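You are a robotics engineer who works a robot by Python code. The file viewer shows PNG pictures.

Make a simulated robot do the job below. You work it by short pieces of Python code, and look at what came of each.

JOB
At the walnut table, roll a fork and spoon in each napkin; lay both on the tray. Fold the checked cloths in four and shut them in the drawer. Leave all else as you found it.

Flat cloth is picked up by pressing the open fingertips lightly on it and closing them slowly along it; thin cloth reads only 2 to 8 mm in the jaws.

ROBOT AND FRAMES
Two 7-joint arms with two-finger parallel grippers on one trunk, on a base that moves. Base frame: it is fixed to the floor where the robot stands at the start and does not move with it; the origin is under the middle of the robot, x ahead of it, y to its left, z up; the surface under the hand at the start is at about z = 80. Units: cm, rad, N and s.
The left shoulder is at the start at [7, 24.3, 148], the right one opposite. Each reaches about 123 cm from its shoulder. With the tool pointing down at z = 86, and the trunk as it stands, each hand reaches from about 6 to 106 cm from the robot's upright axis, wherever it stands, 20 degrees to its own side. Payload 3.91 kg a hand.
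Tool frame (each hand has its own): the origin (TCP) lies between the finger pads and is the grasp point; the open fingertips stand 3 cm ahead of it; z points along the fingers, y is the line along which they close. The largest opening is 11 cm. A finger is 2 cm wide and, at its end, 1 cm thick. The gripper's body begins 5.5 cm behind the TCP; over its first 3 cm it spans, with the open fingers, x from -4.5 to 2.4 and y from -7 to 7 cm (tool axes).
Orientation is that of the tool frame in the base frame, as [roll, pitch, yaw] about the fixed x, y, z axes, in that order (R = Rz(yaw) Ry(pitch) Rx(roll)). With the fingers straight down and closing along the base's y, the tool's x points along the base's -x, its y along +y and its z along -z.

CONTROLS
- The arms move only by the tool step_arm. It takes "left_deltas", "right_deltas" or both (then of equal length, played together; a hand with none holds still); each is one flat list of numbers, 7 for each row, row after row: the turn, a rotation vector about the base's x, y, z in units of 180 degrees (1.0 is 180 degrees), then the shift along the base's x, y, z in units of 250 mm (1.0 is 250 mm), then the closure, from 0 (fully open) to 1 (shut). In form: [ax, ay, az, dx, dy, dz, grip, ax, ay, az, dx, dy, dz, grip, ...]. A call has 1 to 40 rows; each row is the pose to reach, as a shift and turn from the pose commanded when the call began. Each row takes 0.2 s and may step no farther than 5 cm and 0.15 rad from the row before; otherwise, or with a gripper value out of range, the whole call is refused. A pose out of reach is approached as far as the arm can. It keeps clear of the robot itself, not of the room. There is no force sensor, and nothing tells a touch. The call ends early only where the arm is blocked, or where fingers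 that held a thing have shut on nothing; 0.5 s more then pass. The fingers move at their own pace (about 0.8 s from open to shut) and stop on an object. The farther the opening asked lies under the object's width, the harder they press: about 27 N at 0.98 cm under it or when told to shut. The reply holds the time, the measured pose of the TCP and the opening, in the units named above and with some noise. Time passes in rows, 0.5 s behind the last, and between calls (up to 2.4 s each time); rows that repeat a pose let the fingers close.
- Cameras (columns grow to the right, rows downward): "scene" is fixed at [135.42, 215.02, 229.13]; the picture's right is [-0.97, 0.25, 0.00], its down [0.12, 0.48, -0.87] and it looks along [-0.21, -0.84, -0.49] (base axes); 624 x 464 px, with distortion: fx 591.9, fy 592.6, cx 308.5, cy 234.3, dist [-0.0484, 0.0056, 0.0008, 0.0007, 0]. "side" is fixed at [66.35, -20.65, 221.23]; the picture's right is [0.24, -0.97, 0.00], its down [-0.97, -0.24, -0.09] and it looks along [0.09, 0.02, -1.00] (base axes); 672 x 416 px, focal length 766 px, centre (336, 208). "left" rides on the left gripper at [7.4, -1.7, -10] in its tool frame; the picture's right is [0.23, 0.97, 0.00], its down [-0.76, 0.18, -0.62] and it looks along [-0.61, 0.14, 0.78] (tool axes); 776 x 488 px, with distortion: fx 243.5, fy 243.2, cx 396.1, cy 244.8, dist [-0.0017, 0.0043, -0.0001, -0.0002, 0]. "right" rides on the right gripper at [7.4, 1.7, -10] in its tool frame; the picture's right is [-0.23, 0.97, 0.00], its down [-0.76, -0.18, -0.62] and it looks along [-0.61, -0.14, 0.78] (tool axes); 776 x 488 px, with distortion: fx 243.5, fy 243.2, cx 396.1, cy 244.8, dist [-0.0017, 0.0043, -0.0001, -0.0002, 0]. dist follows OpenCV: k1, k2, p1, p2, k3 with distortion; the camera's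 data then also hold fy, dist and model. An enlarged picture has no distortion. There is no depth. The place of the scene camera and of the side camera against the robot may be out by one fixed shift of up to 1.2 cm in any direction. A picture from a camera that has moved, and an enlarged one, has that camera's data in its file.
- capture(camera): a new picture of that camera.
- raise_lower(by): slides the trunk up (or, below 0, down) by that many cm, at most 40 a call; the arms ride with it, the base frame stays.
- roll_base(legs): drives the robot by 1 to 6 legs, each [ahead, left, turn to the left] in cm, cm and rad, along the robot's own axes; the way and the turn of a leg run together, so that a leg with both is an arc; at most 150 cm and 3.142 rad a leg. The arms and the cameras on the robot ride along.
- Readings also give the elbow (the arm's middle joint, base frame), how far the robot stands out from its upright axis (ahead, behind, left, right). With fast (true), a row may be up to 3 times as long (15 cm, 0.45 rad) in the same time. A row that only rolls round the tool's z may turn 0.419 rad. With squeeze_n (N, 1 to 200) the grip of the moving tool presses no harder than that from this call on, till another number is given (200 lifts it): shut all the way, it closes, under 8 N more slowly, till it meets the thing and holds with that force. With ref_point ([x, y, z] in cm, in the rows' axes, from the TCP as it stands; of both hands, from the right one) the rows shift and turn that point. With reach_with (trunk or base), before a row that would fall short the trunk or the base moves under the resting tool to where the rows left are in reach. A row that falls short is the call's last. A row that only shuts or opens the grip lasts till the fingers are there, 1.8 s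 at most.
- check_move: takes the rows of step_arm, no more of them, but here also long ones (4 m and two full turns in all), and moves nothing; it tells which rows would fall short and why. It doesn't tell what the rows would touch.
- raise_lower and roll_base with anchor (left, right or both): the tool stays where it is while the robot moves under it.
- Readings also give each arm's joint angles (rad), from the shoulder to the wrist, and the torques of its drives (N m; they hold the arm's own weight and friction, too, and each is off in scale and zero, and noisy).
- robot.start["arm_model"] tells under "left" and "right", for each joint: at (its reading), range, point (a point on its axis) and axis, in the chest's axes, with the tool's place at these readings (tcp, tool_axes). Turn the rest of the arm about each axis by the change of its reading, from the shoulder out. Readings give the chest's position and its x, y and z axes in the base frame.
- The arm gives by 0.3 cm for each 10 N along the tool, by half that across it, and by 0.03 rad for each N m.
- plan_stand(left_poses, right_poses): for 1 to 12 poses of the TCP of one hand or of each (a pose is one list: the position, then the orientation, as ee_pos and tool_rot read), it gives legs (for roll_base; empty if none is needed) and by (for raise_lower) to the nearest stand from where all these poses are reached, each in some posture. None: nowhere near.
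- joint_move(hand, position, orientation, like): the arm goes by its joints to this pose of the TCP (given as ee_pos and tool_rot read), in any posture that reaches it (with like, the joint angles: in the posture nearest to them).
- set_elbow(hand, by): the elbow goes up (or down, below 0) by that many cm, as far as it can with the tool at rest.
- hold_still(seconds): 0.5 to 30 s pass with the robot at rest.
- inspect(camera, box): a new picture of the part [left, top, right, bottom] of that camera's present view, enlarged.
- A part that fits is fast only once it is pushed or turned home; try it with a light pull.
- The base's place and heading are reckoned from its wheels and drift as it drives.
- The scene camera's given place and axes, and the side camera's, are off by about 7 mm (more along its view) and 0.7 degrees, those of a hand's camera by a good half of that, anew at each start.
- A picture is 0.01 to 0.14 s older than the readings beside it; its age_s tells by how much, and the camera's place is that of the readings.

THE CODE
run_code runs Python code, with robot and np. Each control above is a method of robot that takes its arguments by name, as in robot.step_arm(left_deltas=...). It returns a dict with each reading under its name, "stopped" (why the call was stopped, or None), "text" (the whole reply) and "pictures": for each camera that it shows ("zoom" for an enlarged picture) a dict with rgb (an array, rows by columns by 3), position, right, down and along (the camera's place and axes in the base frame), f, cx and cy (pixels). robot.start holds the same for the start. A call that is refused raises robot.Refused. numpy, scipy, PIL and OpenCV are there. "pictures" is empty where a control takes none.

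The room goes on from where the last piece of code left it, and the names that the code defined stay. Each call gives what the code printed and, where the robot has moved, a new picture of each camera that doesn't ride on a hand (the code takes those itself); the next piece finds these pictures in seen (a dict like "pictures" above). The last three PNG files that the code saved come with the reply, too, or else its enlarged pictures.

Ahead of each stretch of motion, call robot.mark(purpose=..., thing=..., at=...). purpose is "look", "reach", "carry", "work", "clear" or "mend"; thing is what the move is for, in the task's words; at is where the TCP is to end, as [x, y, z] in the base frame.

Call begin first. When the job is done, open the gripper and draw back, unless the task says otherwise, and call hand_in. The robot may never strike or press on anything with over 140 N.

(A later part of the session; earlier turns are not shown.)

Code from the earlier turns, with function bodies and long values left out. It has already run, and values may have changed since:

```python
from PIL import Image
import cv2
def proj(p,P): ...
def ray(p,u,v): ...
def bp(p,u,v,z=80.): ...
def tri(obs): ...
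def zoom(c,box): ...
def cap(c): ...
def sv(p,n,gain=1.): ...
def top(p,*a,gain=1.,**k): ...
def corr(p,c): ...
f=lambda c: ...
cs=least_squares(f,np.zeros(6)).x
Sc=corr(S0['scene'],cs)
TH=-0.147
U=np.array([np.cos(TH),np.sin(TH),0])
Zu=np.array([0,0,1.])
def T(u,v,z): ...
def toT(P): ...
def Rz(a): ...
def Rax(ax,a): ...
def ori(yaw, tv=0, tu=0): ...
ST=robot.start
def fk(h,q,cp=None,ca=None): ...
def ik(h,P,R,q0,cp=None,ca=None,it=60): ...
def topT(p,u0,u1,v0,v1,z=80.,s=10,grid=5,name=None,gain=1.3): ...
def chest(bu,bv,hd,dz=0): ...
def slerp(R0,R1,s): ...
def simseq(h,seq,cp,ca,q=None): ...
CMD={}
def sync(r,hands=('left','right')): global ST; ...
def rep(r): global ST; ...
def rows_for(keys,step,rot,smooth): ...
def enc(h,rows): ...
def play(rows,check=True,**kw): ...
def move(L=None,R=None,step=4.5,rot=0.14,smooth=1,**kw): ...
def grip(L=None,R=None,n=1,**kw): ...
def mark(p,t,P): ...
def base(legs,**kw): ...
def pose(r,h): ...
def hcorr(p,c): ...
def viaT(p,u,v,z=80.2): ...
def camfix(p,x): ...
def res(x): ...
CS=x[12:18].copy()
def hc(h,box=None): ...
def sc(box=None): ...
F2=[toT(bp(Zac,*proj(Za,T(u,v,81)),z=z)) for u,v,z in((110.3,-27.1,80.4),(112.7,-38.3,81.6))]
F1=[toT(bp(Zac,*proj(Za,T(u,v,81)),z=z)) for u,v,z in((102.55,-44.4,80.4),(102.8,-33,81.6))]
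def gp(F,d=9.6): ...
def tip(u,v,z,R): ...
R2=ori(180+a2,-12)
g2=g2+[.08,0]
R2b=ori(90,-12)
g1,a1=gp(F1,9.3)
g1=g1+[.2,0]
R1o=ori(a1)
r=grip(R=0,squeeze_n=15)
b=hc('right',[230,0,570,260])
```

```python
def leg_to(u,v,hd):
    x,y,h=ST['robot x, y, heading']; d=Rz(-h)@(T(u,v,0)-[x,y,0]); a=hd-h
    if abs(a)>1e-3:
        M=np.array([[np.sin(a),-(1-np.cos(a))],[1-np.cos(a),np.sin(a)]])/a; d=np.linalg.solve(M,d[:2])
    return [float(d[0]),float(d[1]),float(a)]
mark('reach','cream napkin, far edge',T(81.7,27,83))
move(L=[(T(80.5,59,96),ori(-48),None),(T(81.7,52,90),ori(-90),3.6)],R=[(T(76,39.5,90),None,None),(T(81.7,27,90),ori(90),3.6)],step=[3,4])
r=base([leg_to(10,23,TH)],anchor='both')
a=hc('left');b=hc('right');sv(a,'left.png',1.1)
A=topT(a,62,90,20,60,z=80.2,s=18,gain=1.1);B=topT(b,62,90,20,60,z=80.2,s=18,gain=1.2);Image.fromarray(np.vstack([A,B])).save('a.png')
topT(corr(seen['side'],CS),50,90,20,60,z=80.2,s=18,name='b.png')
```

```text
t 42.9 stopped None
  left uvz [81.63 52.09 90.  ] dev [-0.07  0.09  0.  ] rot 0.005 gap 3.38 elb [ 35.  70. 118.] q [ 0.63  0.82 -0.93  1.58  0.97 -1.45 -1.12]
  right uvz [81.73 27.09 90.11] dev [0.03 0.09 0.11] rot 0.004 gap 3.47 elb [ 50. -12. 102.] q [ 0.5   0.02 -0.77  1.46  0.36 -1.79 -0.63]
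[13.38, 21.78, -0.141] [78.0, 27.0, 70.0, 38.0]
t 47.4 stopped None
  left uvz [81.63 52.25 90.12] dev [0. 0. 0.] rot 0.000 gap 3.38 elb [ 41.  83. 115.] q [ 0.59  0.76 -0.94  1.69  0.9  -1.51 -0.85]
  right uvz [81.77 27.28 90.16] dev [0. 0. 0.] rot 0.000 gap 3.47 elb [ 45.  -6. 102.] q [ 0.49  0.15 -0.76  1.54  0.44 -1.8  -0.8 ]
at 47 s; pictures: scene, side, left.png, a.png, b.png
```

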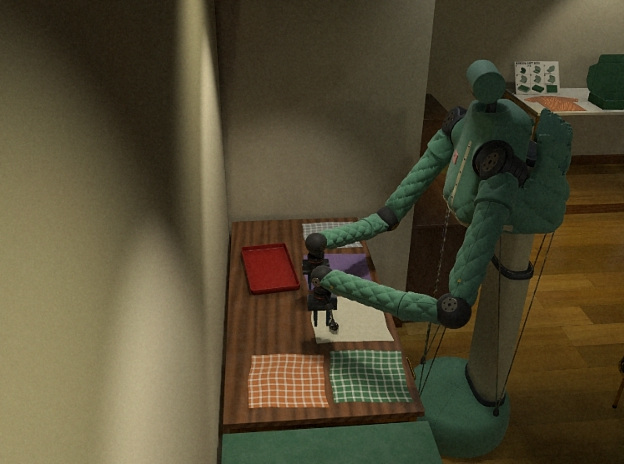

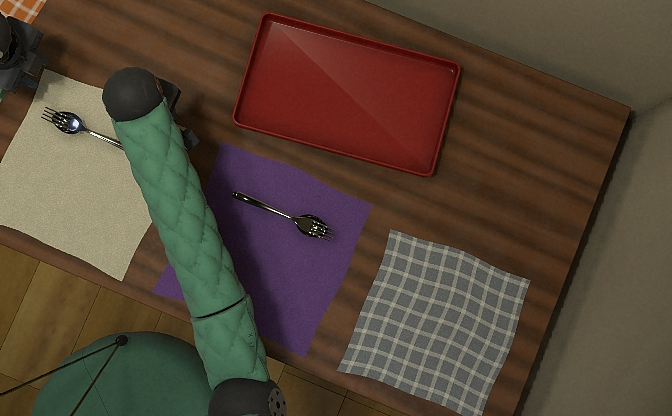

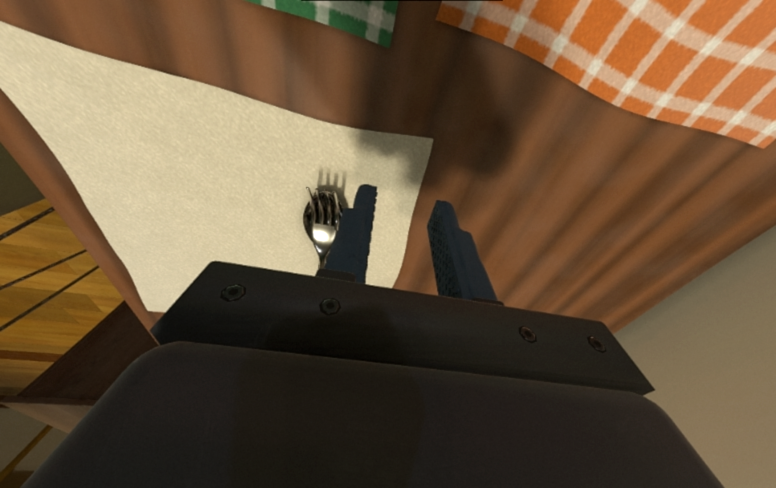

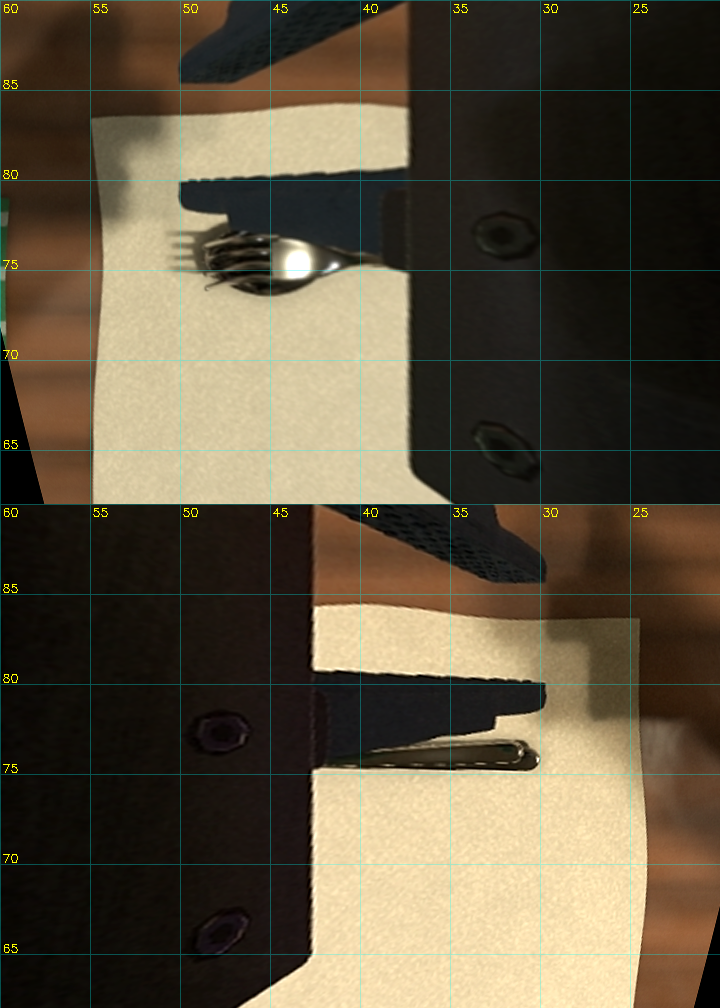

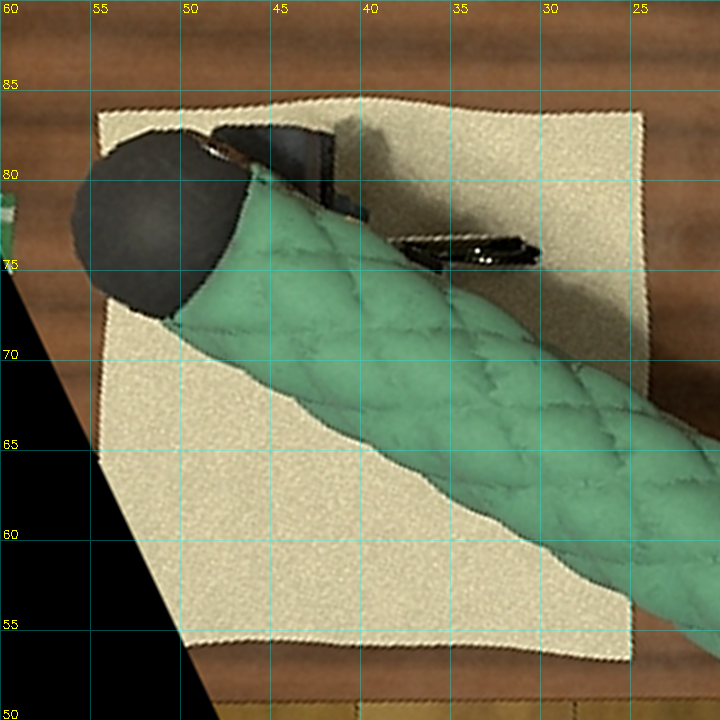

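```python
def force(h,r,r0):
    p,R,pts,axs=fk(h,r[h+'_joint angles'],r['chest position'],r['chest axes'])
    J=np.cross(axs,(p-pts)/100); dt=np.array(r[h+'_joint torques'])-np.array(r0[h+'_joint torques'])
    return toT(-np.linalg.lstsq(J,dt,rcond=None)[0]).round(1)
r0=move(L=[(T(81.4,52.3,83.7),ori(-90),3.0)],R=[(T(81.4,27.1,83.7),ori(90),3.0)],step=2.2)
r1=move(L=[(T(81.4,52.3,82.95),None,None)],R=[(T(81.4,27.1,82.95),None,None)],step=.4)
for h in CMD: print(h,force(h,r1,r0),r0[h+'_joint torques'],r1[h+'_joint torques'])
sv(hc('left',[300,120,500,260]),'left.png',1.2);sv(hc('right',[300,120,500,260]),'right.png',1.3)
```

```text
t 48.5 stopped None
  left uvz [81.4  52.32 83.66] dev [ 0.    0.02 -0.04] rot 0.003 gap 3.1 elb [ 41.  81. 113.] q [ 0.55  0.72 -0.96  1.59  0.86 -1.42 -0.88]
  right uvz [81.36 27.14 83.67] dev [-0.04  0.04 -0.03] rot 0.006 gap 3.17 elb [ 43.  -6. 101.] q [ 0.46  0.14 -0.78  1.45  0.42 -1.68 -0.82]
t 49.5 stopped None
  left uvz [81.4 52.3 83.1] dev [-0.   -0.    0.15] rot 0.003 gap 2.79 elb [ 41.  81. 113.] q [ 0.55  0.72 -0.96  1.58  0.86 -1.41 -0.89]
  right uvz [81.38 27.13 83.16] dev [-0.02  0.03  0.21] rot 0.006 gap 2.88 elb [ 43.  -6. 101.] q [ 0.46  0.14 -0.79  1.44  0.41 -1.67 -0.82]
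left [-3.2  0.8  7.2] [20.65, 10.56, 17.34, 13.84, 0.86, 0.6, 0.97] [17.84, 9.27, 16.19, 11.33, 1.02, 0.61, 1.12]
right [-1.9 -1.6  6.5] [34.62, -7.01, 6.51, 16.16, -0.17, -0.11, 0.23] [31.7, -6.65, 5.46, 13.4, -0.14, 0.05, 0.04]
at 50 s; pictures: scene, side, left.png, right.png
```

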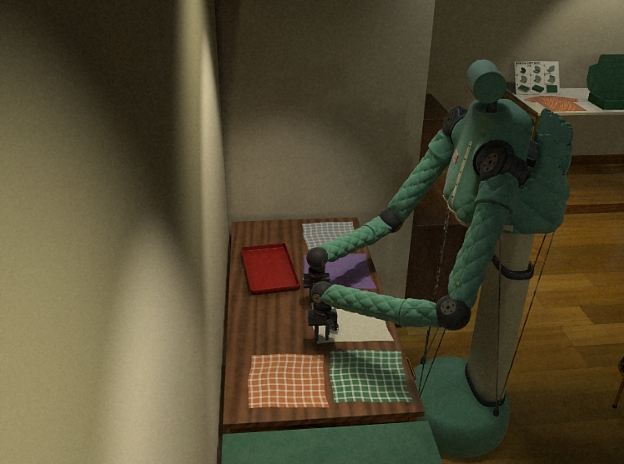

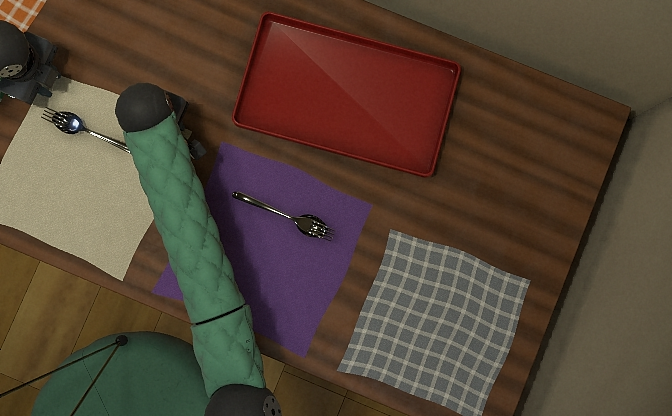

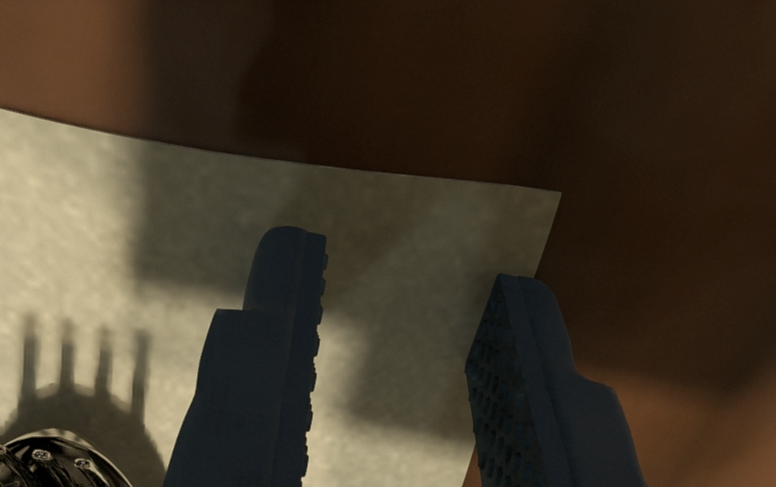

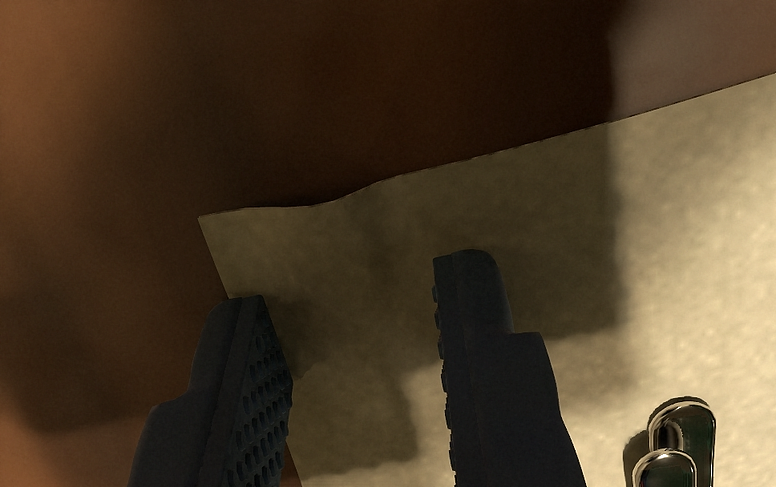

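```python
mark('work','cream napkin: pinch the far edge',T(81.4,27.1,83))
def pinch(hs,n=6,dz=0.1,sq=15,shift=None):
    rows={}
    for h in hs:
        P,R,g=CMD[h]; sh=np.zeros(3) if shift is None else shift[h]
        rows[h]=[(P+Zu*dz*s+sh*s,R,g*(1-s)) for s in np.arange(1,n+1)/n]; rows[h].append(rows[h][-1])
    return play(rows,check=False,squeeze_n=sq)
pinch(['left','right'])
sv(hc('left',[280,100,520,260]),'left.png',1.6);sv(hc('right',[280,100,520,260]),'right.png',1.7);sv(zoom('scene',[290,290,360,350]),'a.png',1.4)
```

```text
t 62.0 stopped None
  left uvz [81.37 52.29 83.11] dev [-0.03 -0.01  0.06] rot 0.003 gap 0.61 elb [ 41.  81. 113.] q [ 0.55  0.72 -0.96  1.58  0.85 -1.42 -0.89]
  right uvz [81.41 27.13 83.16] dev [0.01 0.03 0.11] rot 0.004 gap 0.65 elb [ 43.  -6. 101.] q [ 0.46  0.14 -0.79  1.44  0.41 -1.67 -0.82]
at 62 s; pictures: scene, side, left.png, right.png, a.png
```

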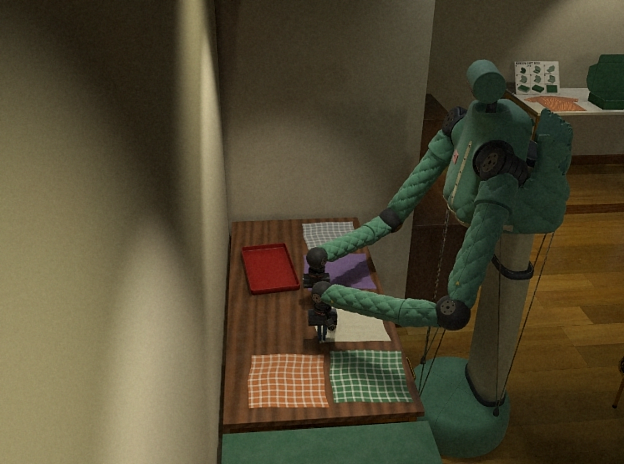

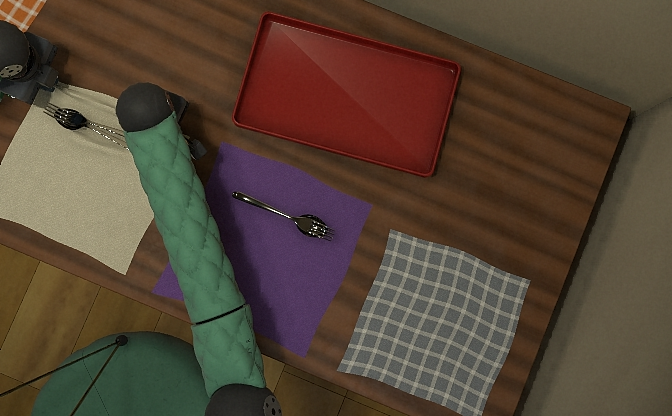

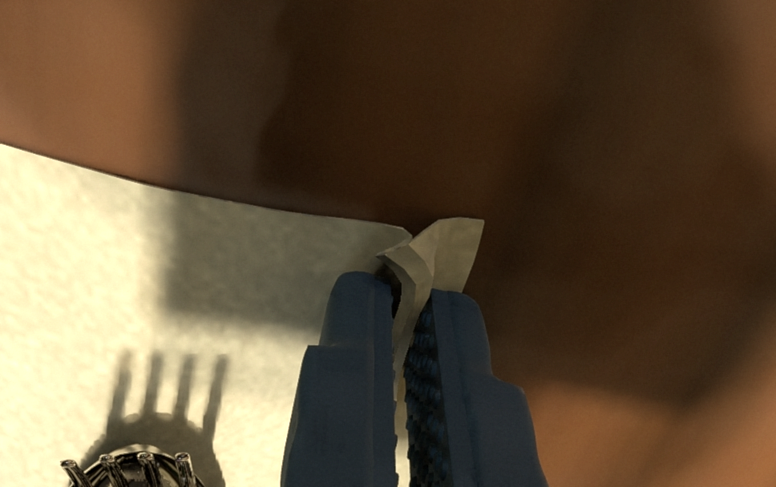

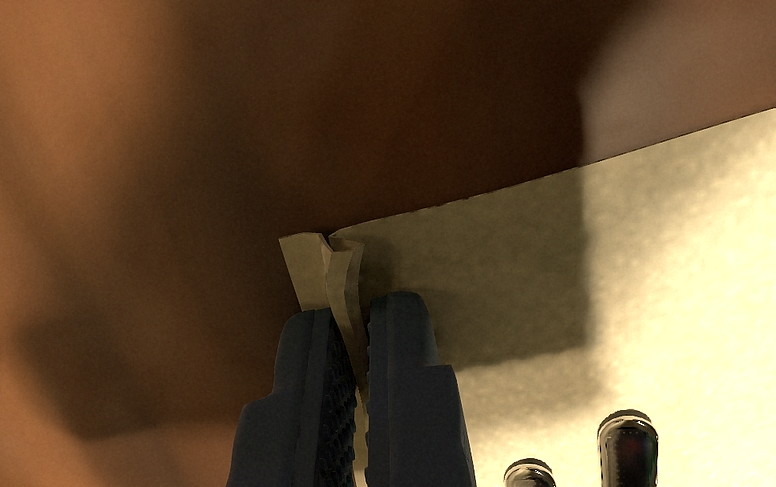

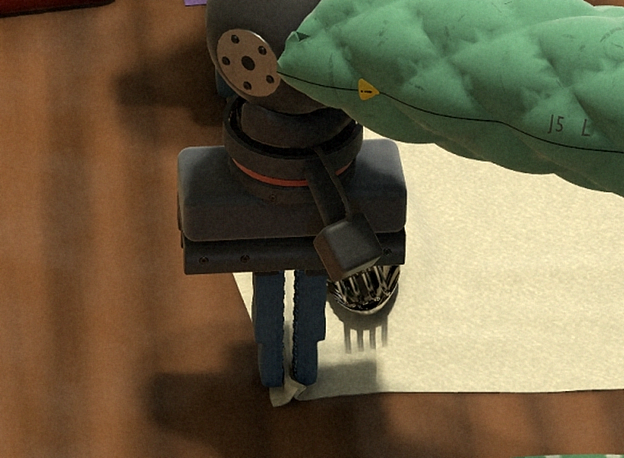

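```python
def both(path,vl,vr,**kw):
    # path: (u, z of the fingertips, tilt, gap)
    L=[(tip(u,vl,z,ori(-90,t)),ori(-90,t),g) for u,z,t,g in path]
    R=[(tip(u,vr,z,ori(90,t)),ori(90,t),g) for u,z,t,g in path]
    return move(L=L,R=R,**kw)
def look(u0,u1,v0,v1,box=None,z=81,g=1.2):
    A=hc('left',[180,20,620,300]);B=hc('right',[160,20,600,300])
    sv(A,'left.png',g);sv(B,'right.png',g)
    a=topT(sc(box),u0,u1,v0,v1,z=z,s=16,gain=g+.1)
    c=proj(Sc,T((u0+u1)/2,(v0+v1)/2,81));b=zoom('scene',[c[0]-45,c[1]-33,c[0]+45,c[1]+33])['rgb']
    b=np.clip(b*(g+.2),0,255).astype(np.uint8);b=cv2.resize(b,(int(b.shape[1]*a.shape[0]/b.shape[0]),a.shape[0]))
    Image.fromarray(np.hstack([a,b])).save('a.png')
mark('work','cream napkin: roll the edge over the cutlery',T(68,27.1,84))
both([(80.6,83.3,-5,None),(77.3,86,-14,None),(73.3,86,-24,None),(70.3,83.8,-30,None),(69.5,81.6,-32,None)],52.3,27.1,step=1.6,rot=.08)
look(52,88,20,60,[0,50,220,290])
```

```text
t 65.3 stopped None
  left uvz [67.87 52.29 84.15] dev [-0.04 -0.01  0.01] rot 0.003 gap 0.65 elb [ 26.  89. 114.] q [ 0.2   0.92 -0.93  2.    0.18 -1.05 -0.47]
  right uvz [67.89 27.13 84.12] dev [-0.02  0.03 -0.02] rot 0.003 gap 0.22 elb [ 30. -15.  98.] q [ 0.22  0.32 -0.98  1.86 -0.12 -1.4  -0.54]
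at 65 s; pictures: scene, side, left.png, right.png, a.png
```

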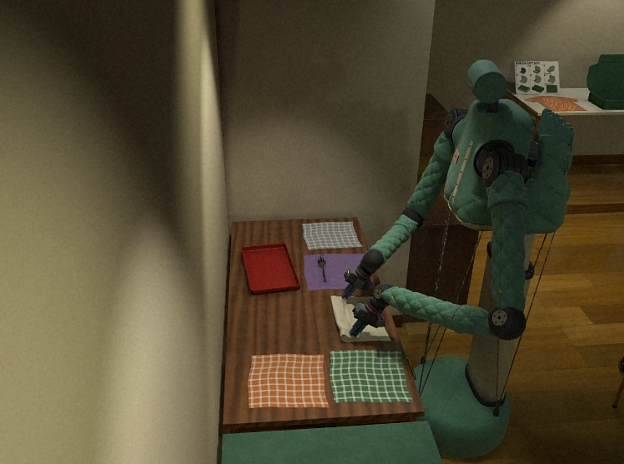

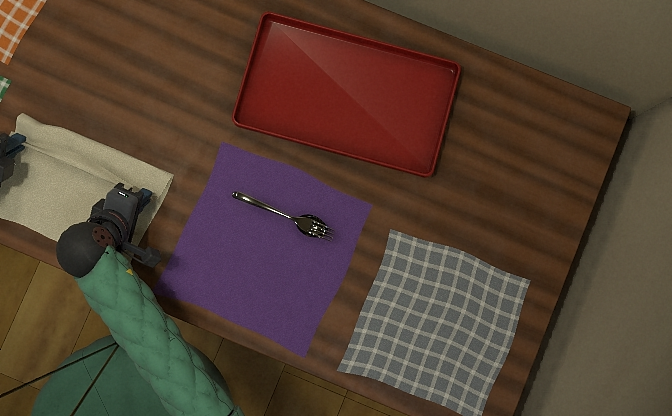

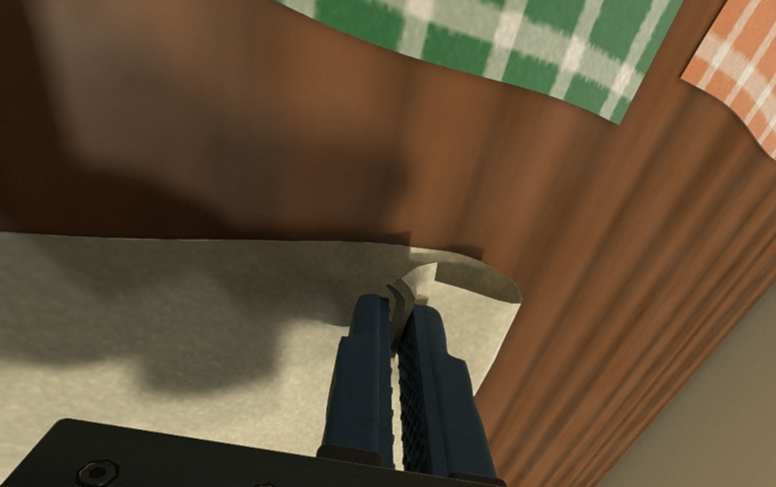

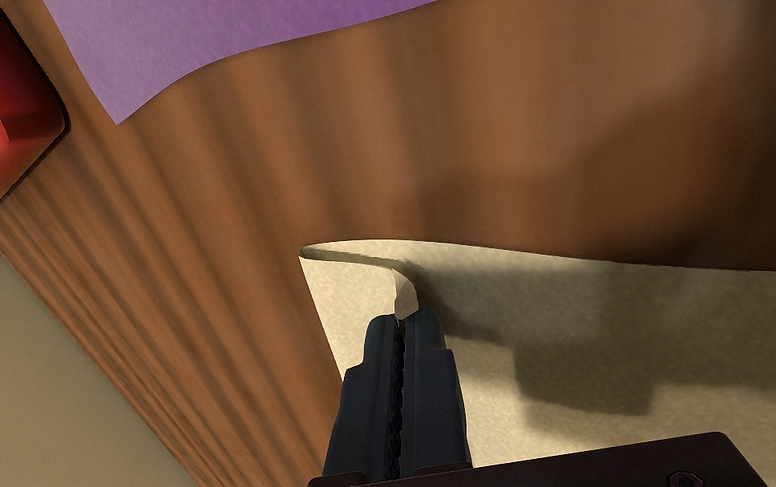

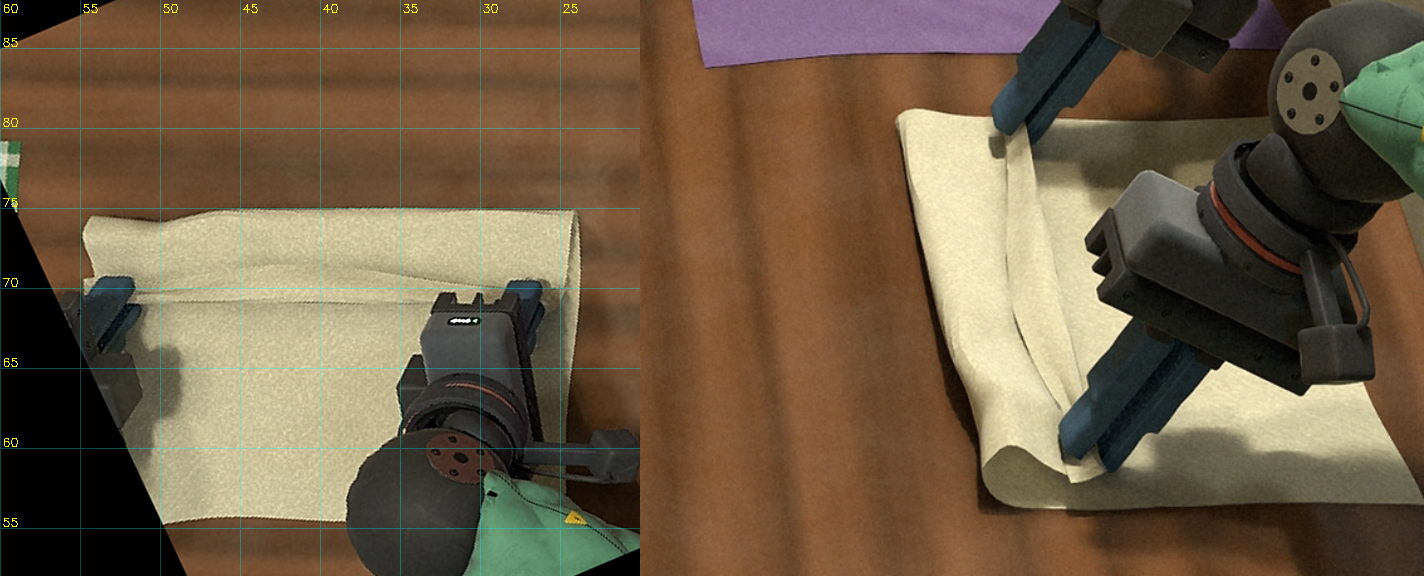

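```python
both([(70.3,81.1,-22,None)],52.3,27.1,step=.6,rot=.07)
mark('clear','cream napkin',T(66,27.1,88))
grip(2.0,2.0)
mark('reach','cream napkin, near edge',T(57.3,27.3,83))
both([(68.8,84.5,-20,None),(61,86,-6,3.0),(57.5,83,0,3.0)],52.3,27.2,step=2.5,rot=.1)
look(50,84,20,60,[0,50,220,290])
```

```text
t 67.0 stopped None
  left uvz [69.14 52.26 83.91] dev [-0.04 -0.04  0.03] rot 0.005 gap 0.65 elb [ 29.  88. 114.] q [ 0.29  0.9  -0.96  1.96  0.41 -1.14 -0.58]
  right uvz [69.16 27.1  83.78] dev [-0.02  0.   -0.1 ] rot 0.003 gap 0.22 elb [ 32. -14.  98.] q [ 0.25  0.29 -0.93  1.81  0.06 -1.49 -0.61]
t 67.8 stopped None
  left uvz [69.12 52.38 83.86] dev [-0.05  0.08 -0.02] rot 0.004 gap 2.03 elb [ 29.  88. 114.] q [ 0.29  0.9  -0.96  1.96  0.42 -1.14 -0.58]
  right uvz [69.23 27.09 83.77] dev [ 0.05 -0.01 -0.11] rot 0.003 gap 2.02 elb [ 32. -14.  98.] q [ 0.25  0.29 -0.93  1.81  0.06 -1.49 -0.61]
t 70.0 stopped None
  left uvz [57.42 52.32 86.04] dev [-0.08  0.02  0.04] rot 0.002 gap 2.95 elb [ 27.  91. 117.] q [ 0.27  0.98 -0.98  2.09  0.74 -1.39 -0.6 ]
  right uvz [57.44 27.23 85.92] dev [-0.06  0.03 -0.08] rot 0.003 gap 3.02 elb [ 27. -13.  96.] q [ 0.16  0.27 -0.88  1.94  0.3  -1.82 -0.62]
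at 70 s; pictures: scene, side, left.png, right.png, a.png
```

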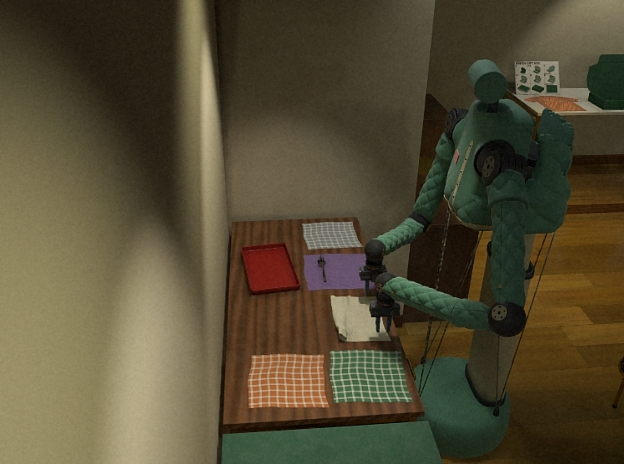

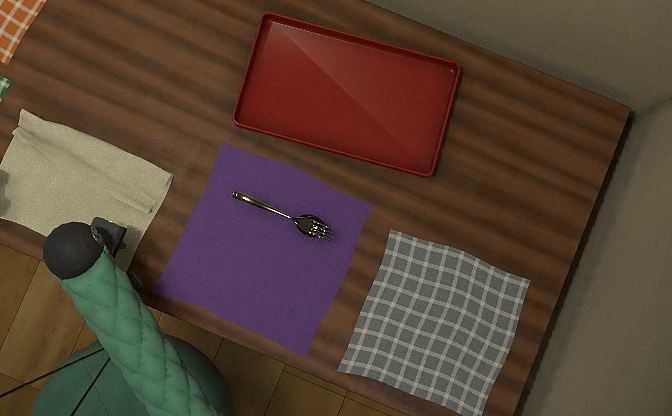

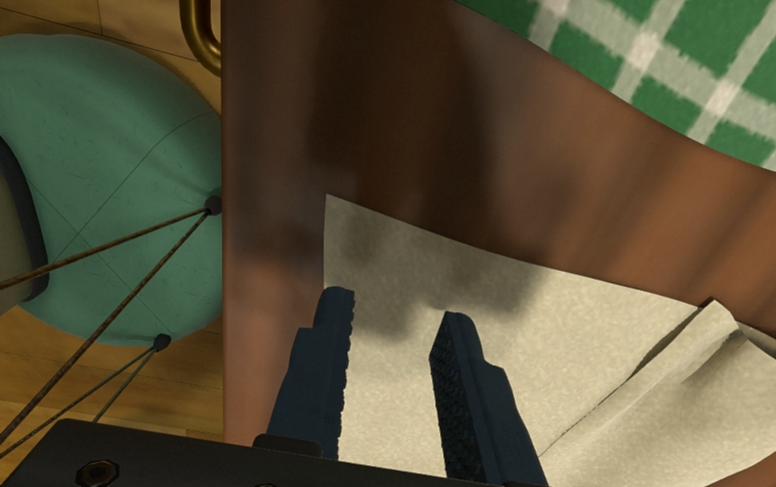

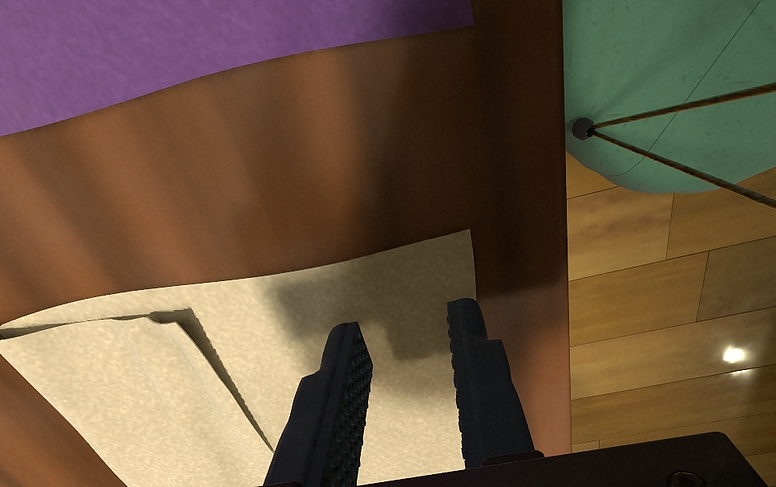

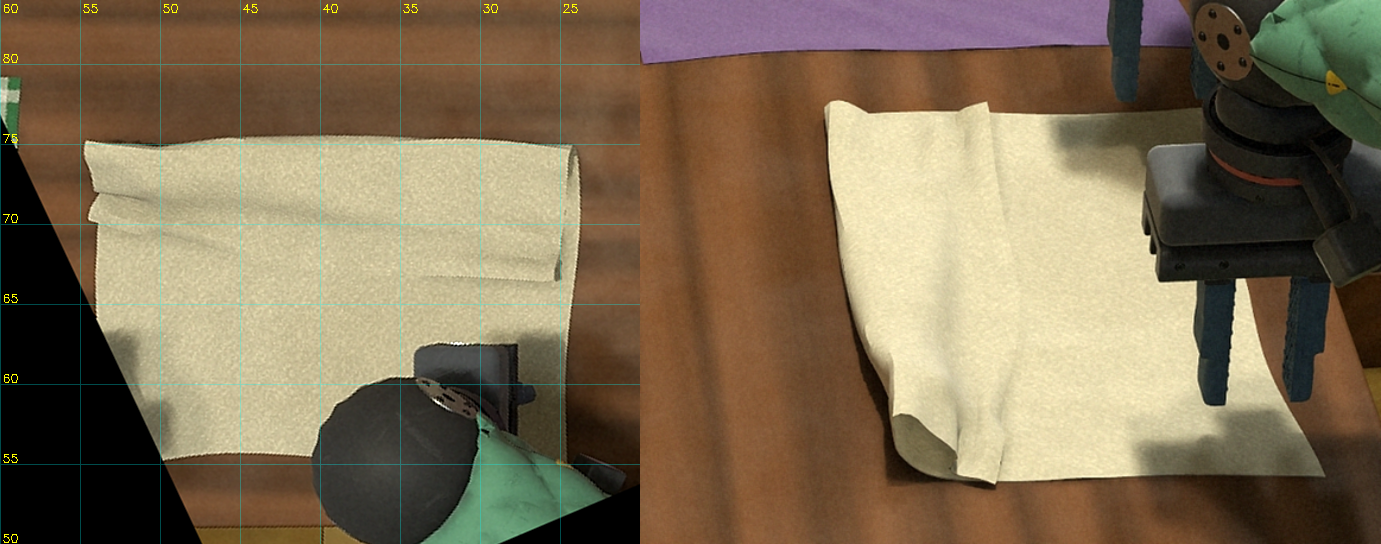

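```python
def look(u0,u1,v0,v1,box=None,z=81,g=1.2):
    global HA,HB,HS,HC
    HA=hc('left',[180,20,620,300]);HB=hc('right',[160,20,600,300])
    sv(HA,'left.png',g);sv(HB,'right.png',g)
    HS=sc(box);a=topT(HS,u0,u1,v0,v1,z=z,s=16,gain=g+.1)
    c=proj(Sc,T((u0+u1)/2,(v0+v1)/2,81));HC=corr(zoom('scene',[max(c[0]-45,0),c[1]-33,c[0]+45,min(c[1]+33,464)]),cs);b=HC['rgb']
    b=np.clip(b*(g+.2),0,255).astype(np.uint8);b=cv2.resize(b,(int(b.shape[1]*a.shape[0]/b.shape[0]),a.shape[0]))
    Image.fromarray(np.hstack([a,b])).save('a.png')
def at(p,u,v,z=80.15): return toT(bp(p,u,v,z)).round(2)
A=hc('left',[180,20,620,300]);B=hc('right',[160,20,600,300])
cl,el,cr,er=at(A,326,194),at(A,323,285),at(B,470,229),at(B,476,297);print(cl,el,cr,er)
def pinch(hs,n=6,dz=0.1,sq=15,shift=None):
    rows={}
    for h in hs:
        P,R,g=CMD[h]; sh=np.zeros(3) if shift is None else shift[h]
        rows[h]=[(P+Zu*dz*s+sh*s,R,g*(1-s)) for s in np.arange(1,n+1)/n]
    return play(rows,check=False,squeeze_n=sq)
ul=el[0]+.7+1.5;ur=er[0]+.7+1.5;vl=cl[1]-2.5;vr=cr[1]+2.5
assert 56<ul<58.5 and 56<ur<58.5
move(L=[(T(ul,vl,83.8),None,None),(T(ul,vl,83.0),None,None)],R=[(T(ur,vr,83.8),None,None),(T(ur,vr,83.0),None,None)],step=[1.3,.45])
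mark('work','cream napkin: pinch the near edge',T(ur+1.1,vr,83.1))
pinch(['left','right'],n=6,dz=.08,shift={'left':U*1.1,'right':U*1.1})
look(50,84,20,60,[0,50,220,290])
```

```text
[54.26 55.38 80.15] [54.65 52.02 80.15] [54.55 24.92 80.15] [54.72 27.65 80.15]
t 71.1 stopped None
  left uvz [56.8  52.87 83.09] dev [-0.05 -0.01  0.09] rot 0.002 gap 2.95 elb [ 27.  90. 117.] q [ 0.25  0.97 -0.99  2.04  0.71 -1.34 -0.61]
  right uvz [56.91 27.41 83.15] dev [-0.01 -0.01  0.15] rot 0.002 gap 3.01 elb [ 27. -13.  96.] q [ 0.14  0.27 -0.89  1.9   0.28 -1.76 -0.62]
t 72.8 stopped None
  left uvz [57.96 52.91 83.12] dev [0.01 0.03 0.04] rot 0.003 gap 0.16 elb [ 27.  90. 116.] q [ 0.26  0.96 -0.99  2.03  0.73 -1.34 -0.62]
  right uvz [57.98 27.47 83.15] dev [-0.04  0.05  0.07] rot 0.004 gap 0.59 elb [ 28. -12.  96.] q [ 0.16  0.26 -0.89  1.88  0.29 -1.76 -0.63]
at 73 s; pictures: scene, side, left.png, right.png, a.png
```

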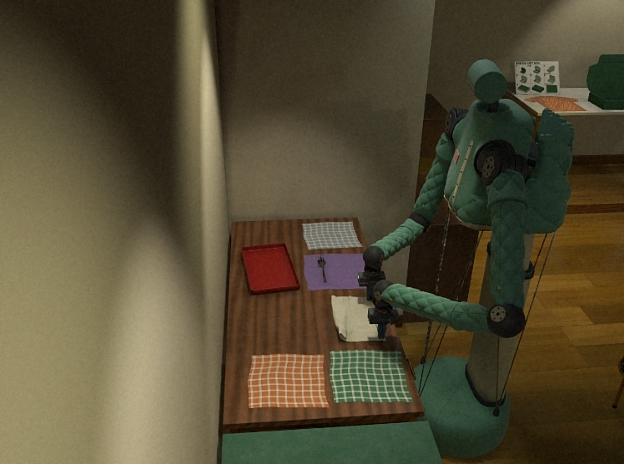

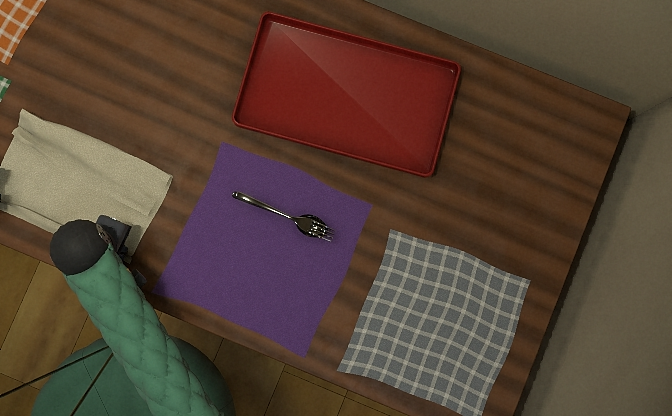

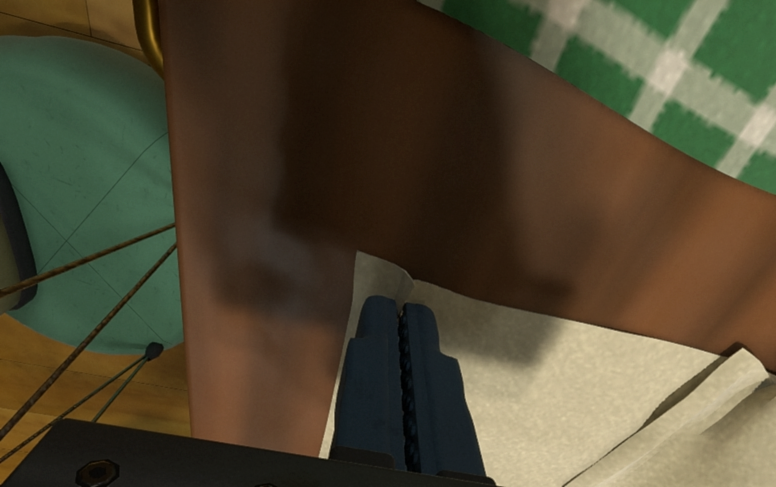

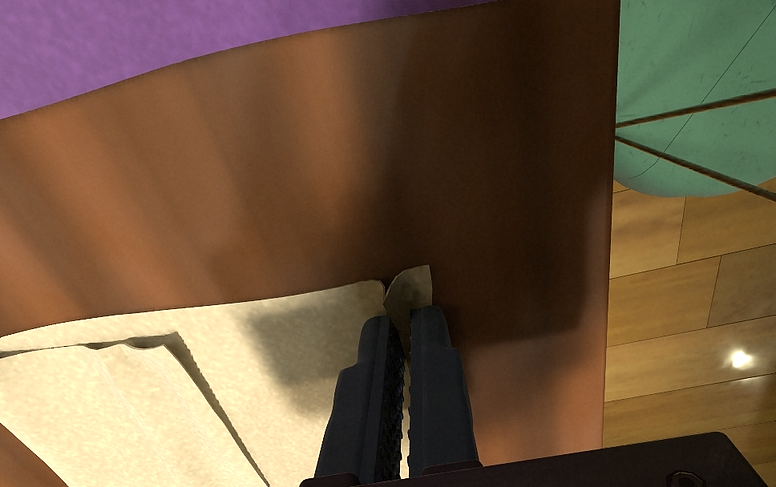

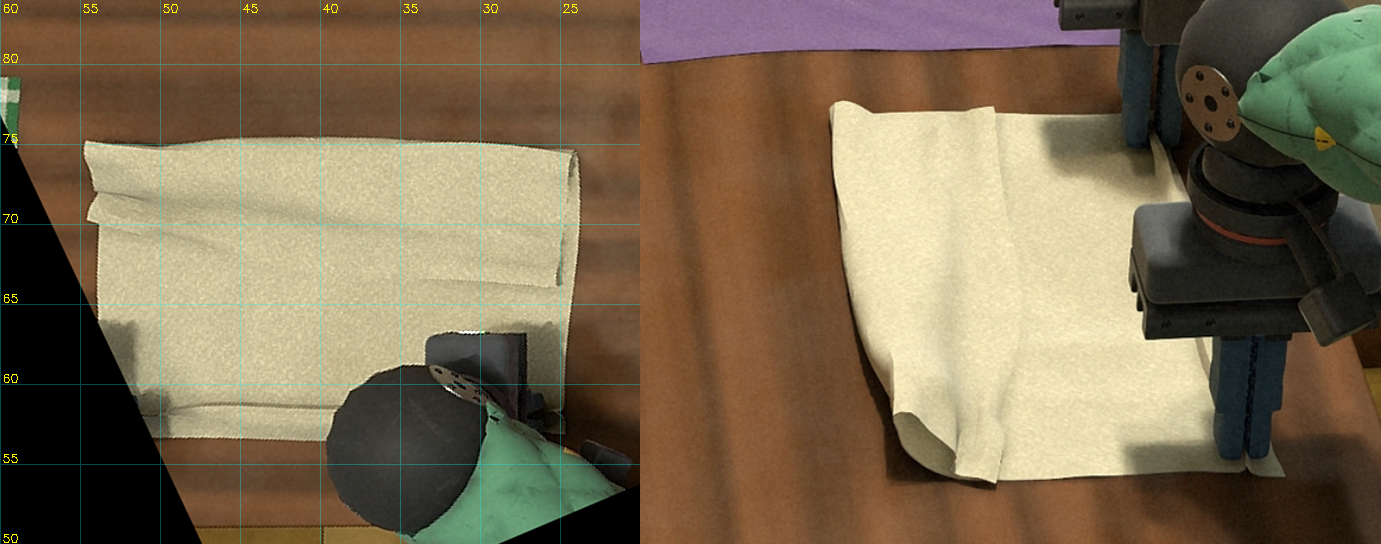

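```python
mark('work','cream napkin: wrap the free side over the roll',T(79,27.5,84))
both([(59,83.2,3,None),(62,87,7,None)],52.9,27.45,step=1.7,rot=.08)
look(50,84,20,60,[0,50,220,290])
```

```text
t 74.4 stopped None
  left uvz [62.41 52.9  90.06] dev [0.05 0.   0.08] rot 0.003 gap 0.18 elb [ 31.  90. 118.] q [ 0.38  0.95 -0.95  2.03  0.94 -1.53 -0.67]
  right uvz [62.39 27.54 89.9 ] dev [ 0.02  0.09 -0.08] rot 0.003 gap 0.61 elb [32. -9. 97.] q [ 0.24  0.21 -0.8   1.88  0.43 -1.96 -0.65]
at 74 s; pictures: scene, side, left.png, right.png, a.png
```

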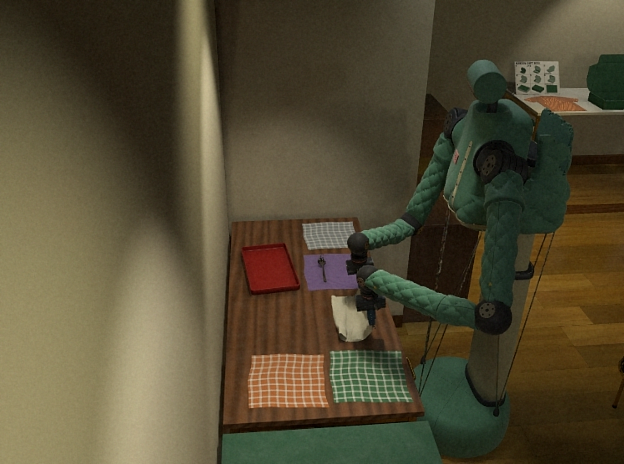

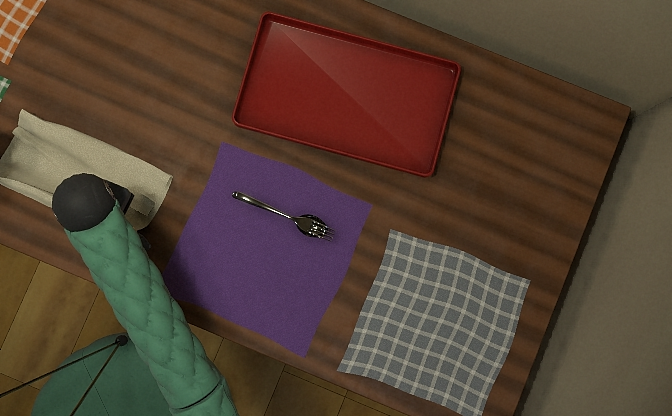

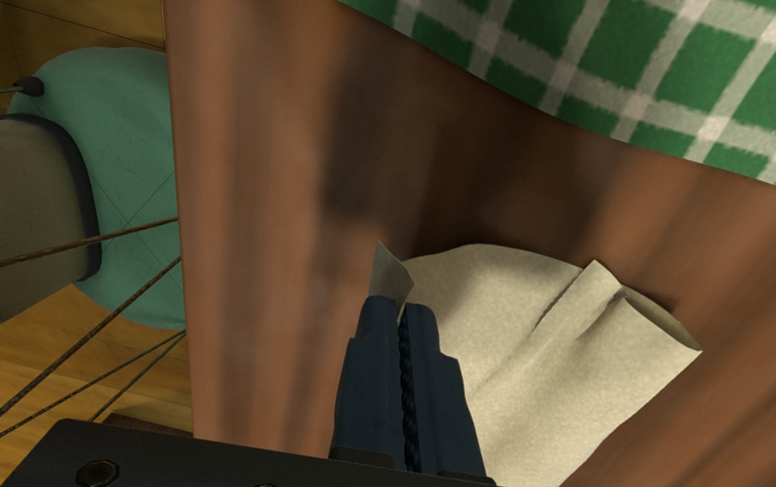

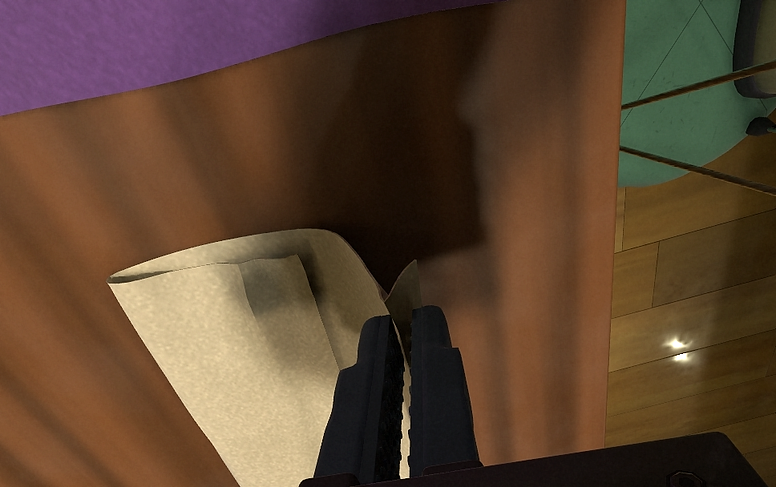

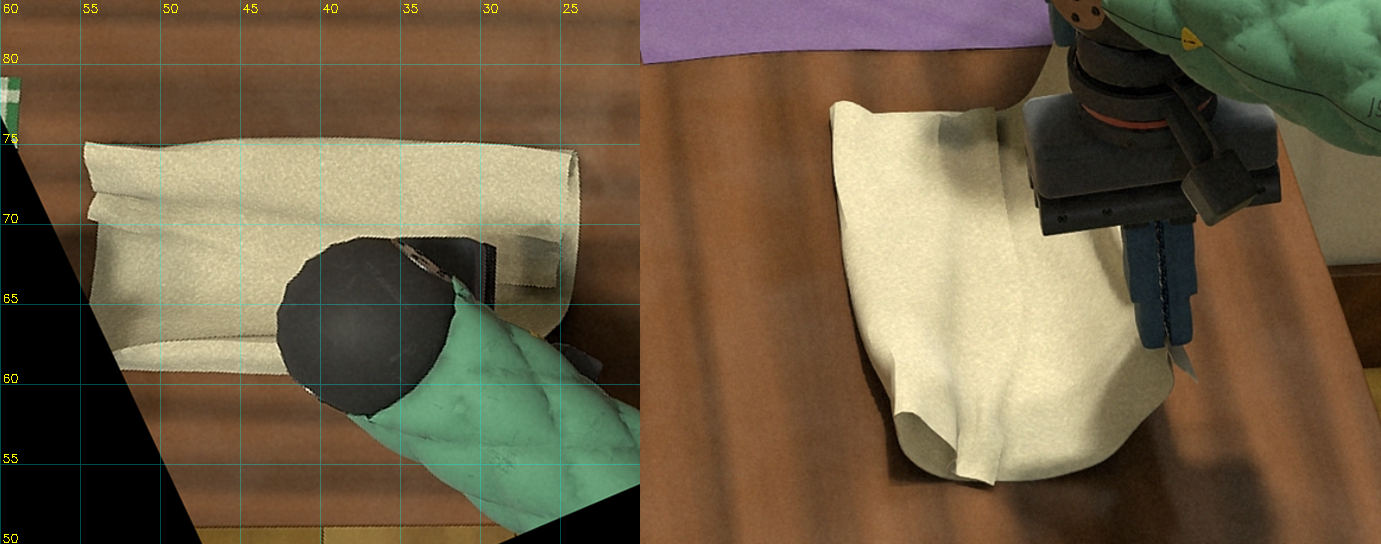

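```python
both([(66,90.6,11,None),(71,91.6,16,None),(76,90,21,None),(79.5,86,25,None),(80.6,82,27,None)],52.9,27.45,step=2,rot=.08)
look(54,88,20,60,[0,50,220,290])
```

```text
t 78.5 stopped None
  left uvz [81.95 52.85 84.68] dev [-0.01 -0.05  0.01] rot 0.007 gap 0.18 elb [ 47.  76. 114.] q [ 0.67  0.62 -0.99  1.35  1.14 -1.78 -0.99]
  right uvz [81.93 27.5  84.62] dev [-0.04  0.05 -0.05] rot 0.006 gap 0.61 elb [ 56.  -9. 111.] q [ 0.78  0.21 -1.17  1.19  1.14 -1.74 -0.69]
at 79 s; pictures: scene, side, left.png, right.png, a.png
```

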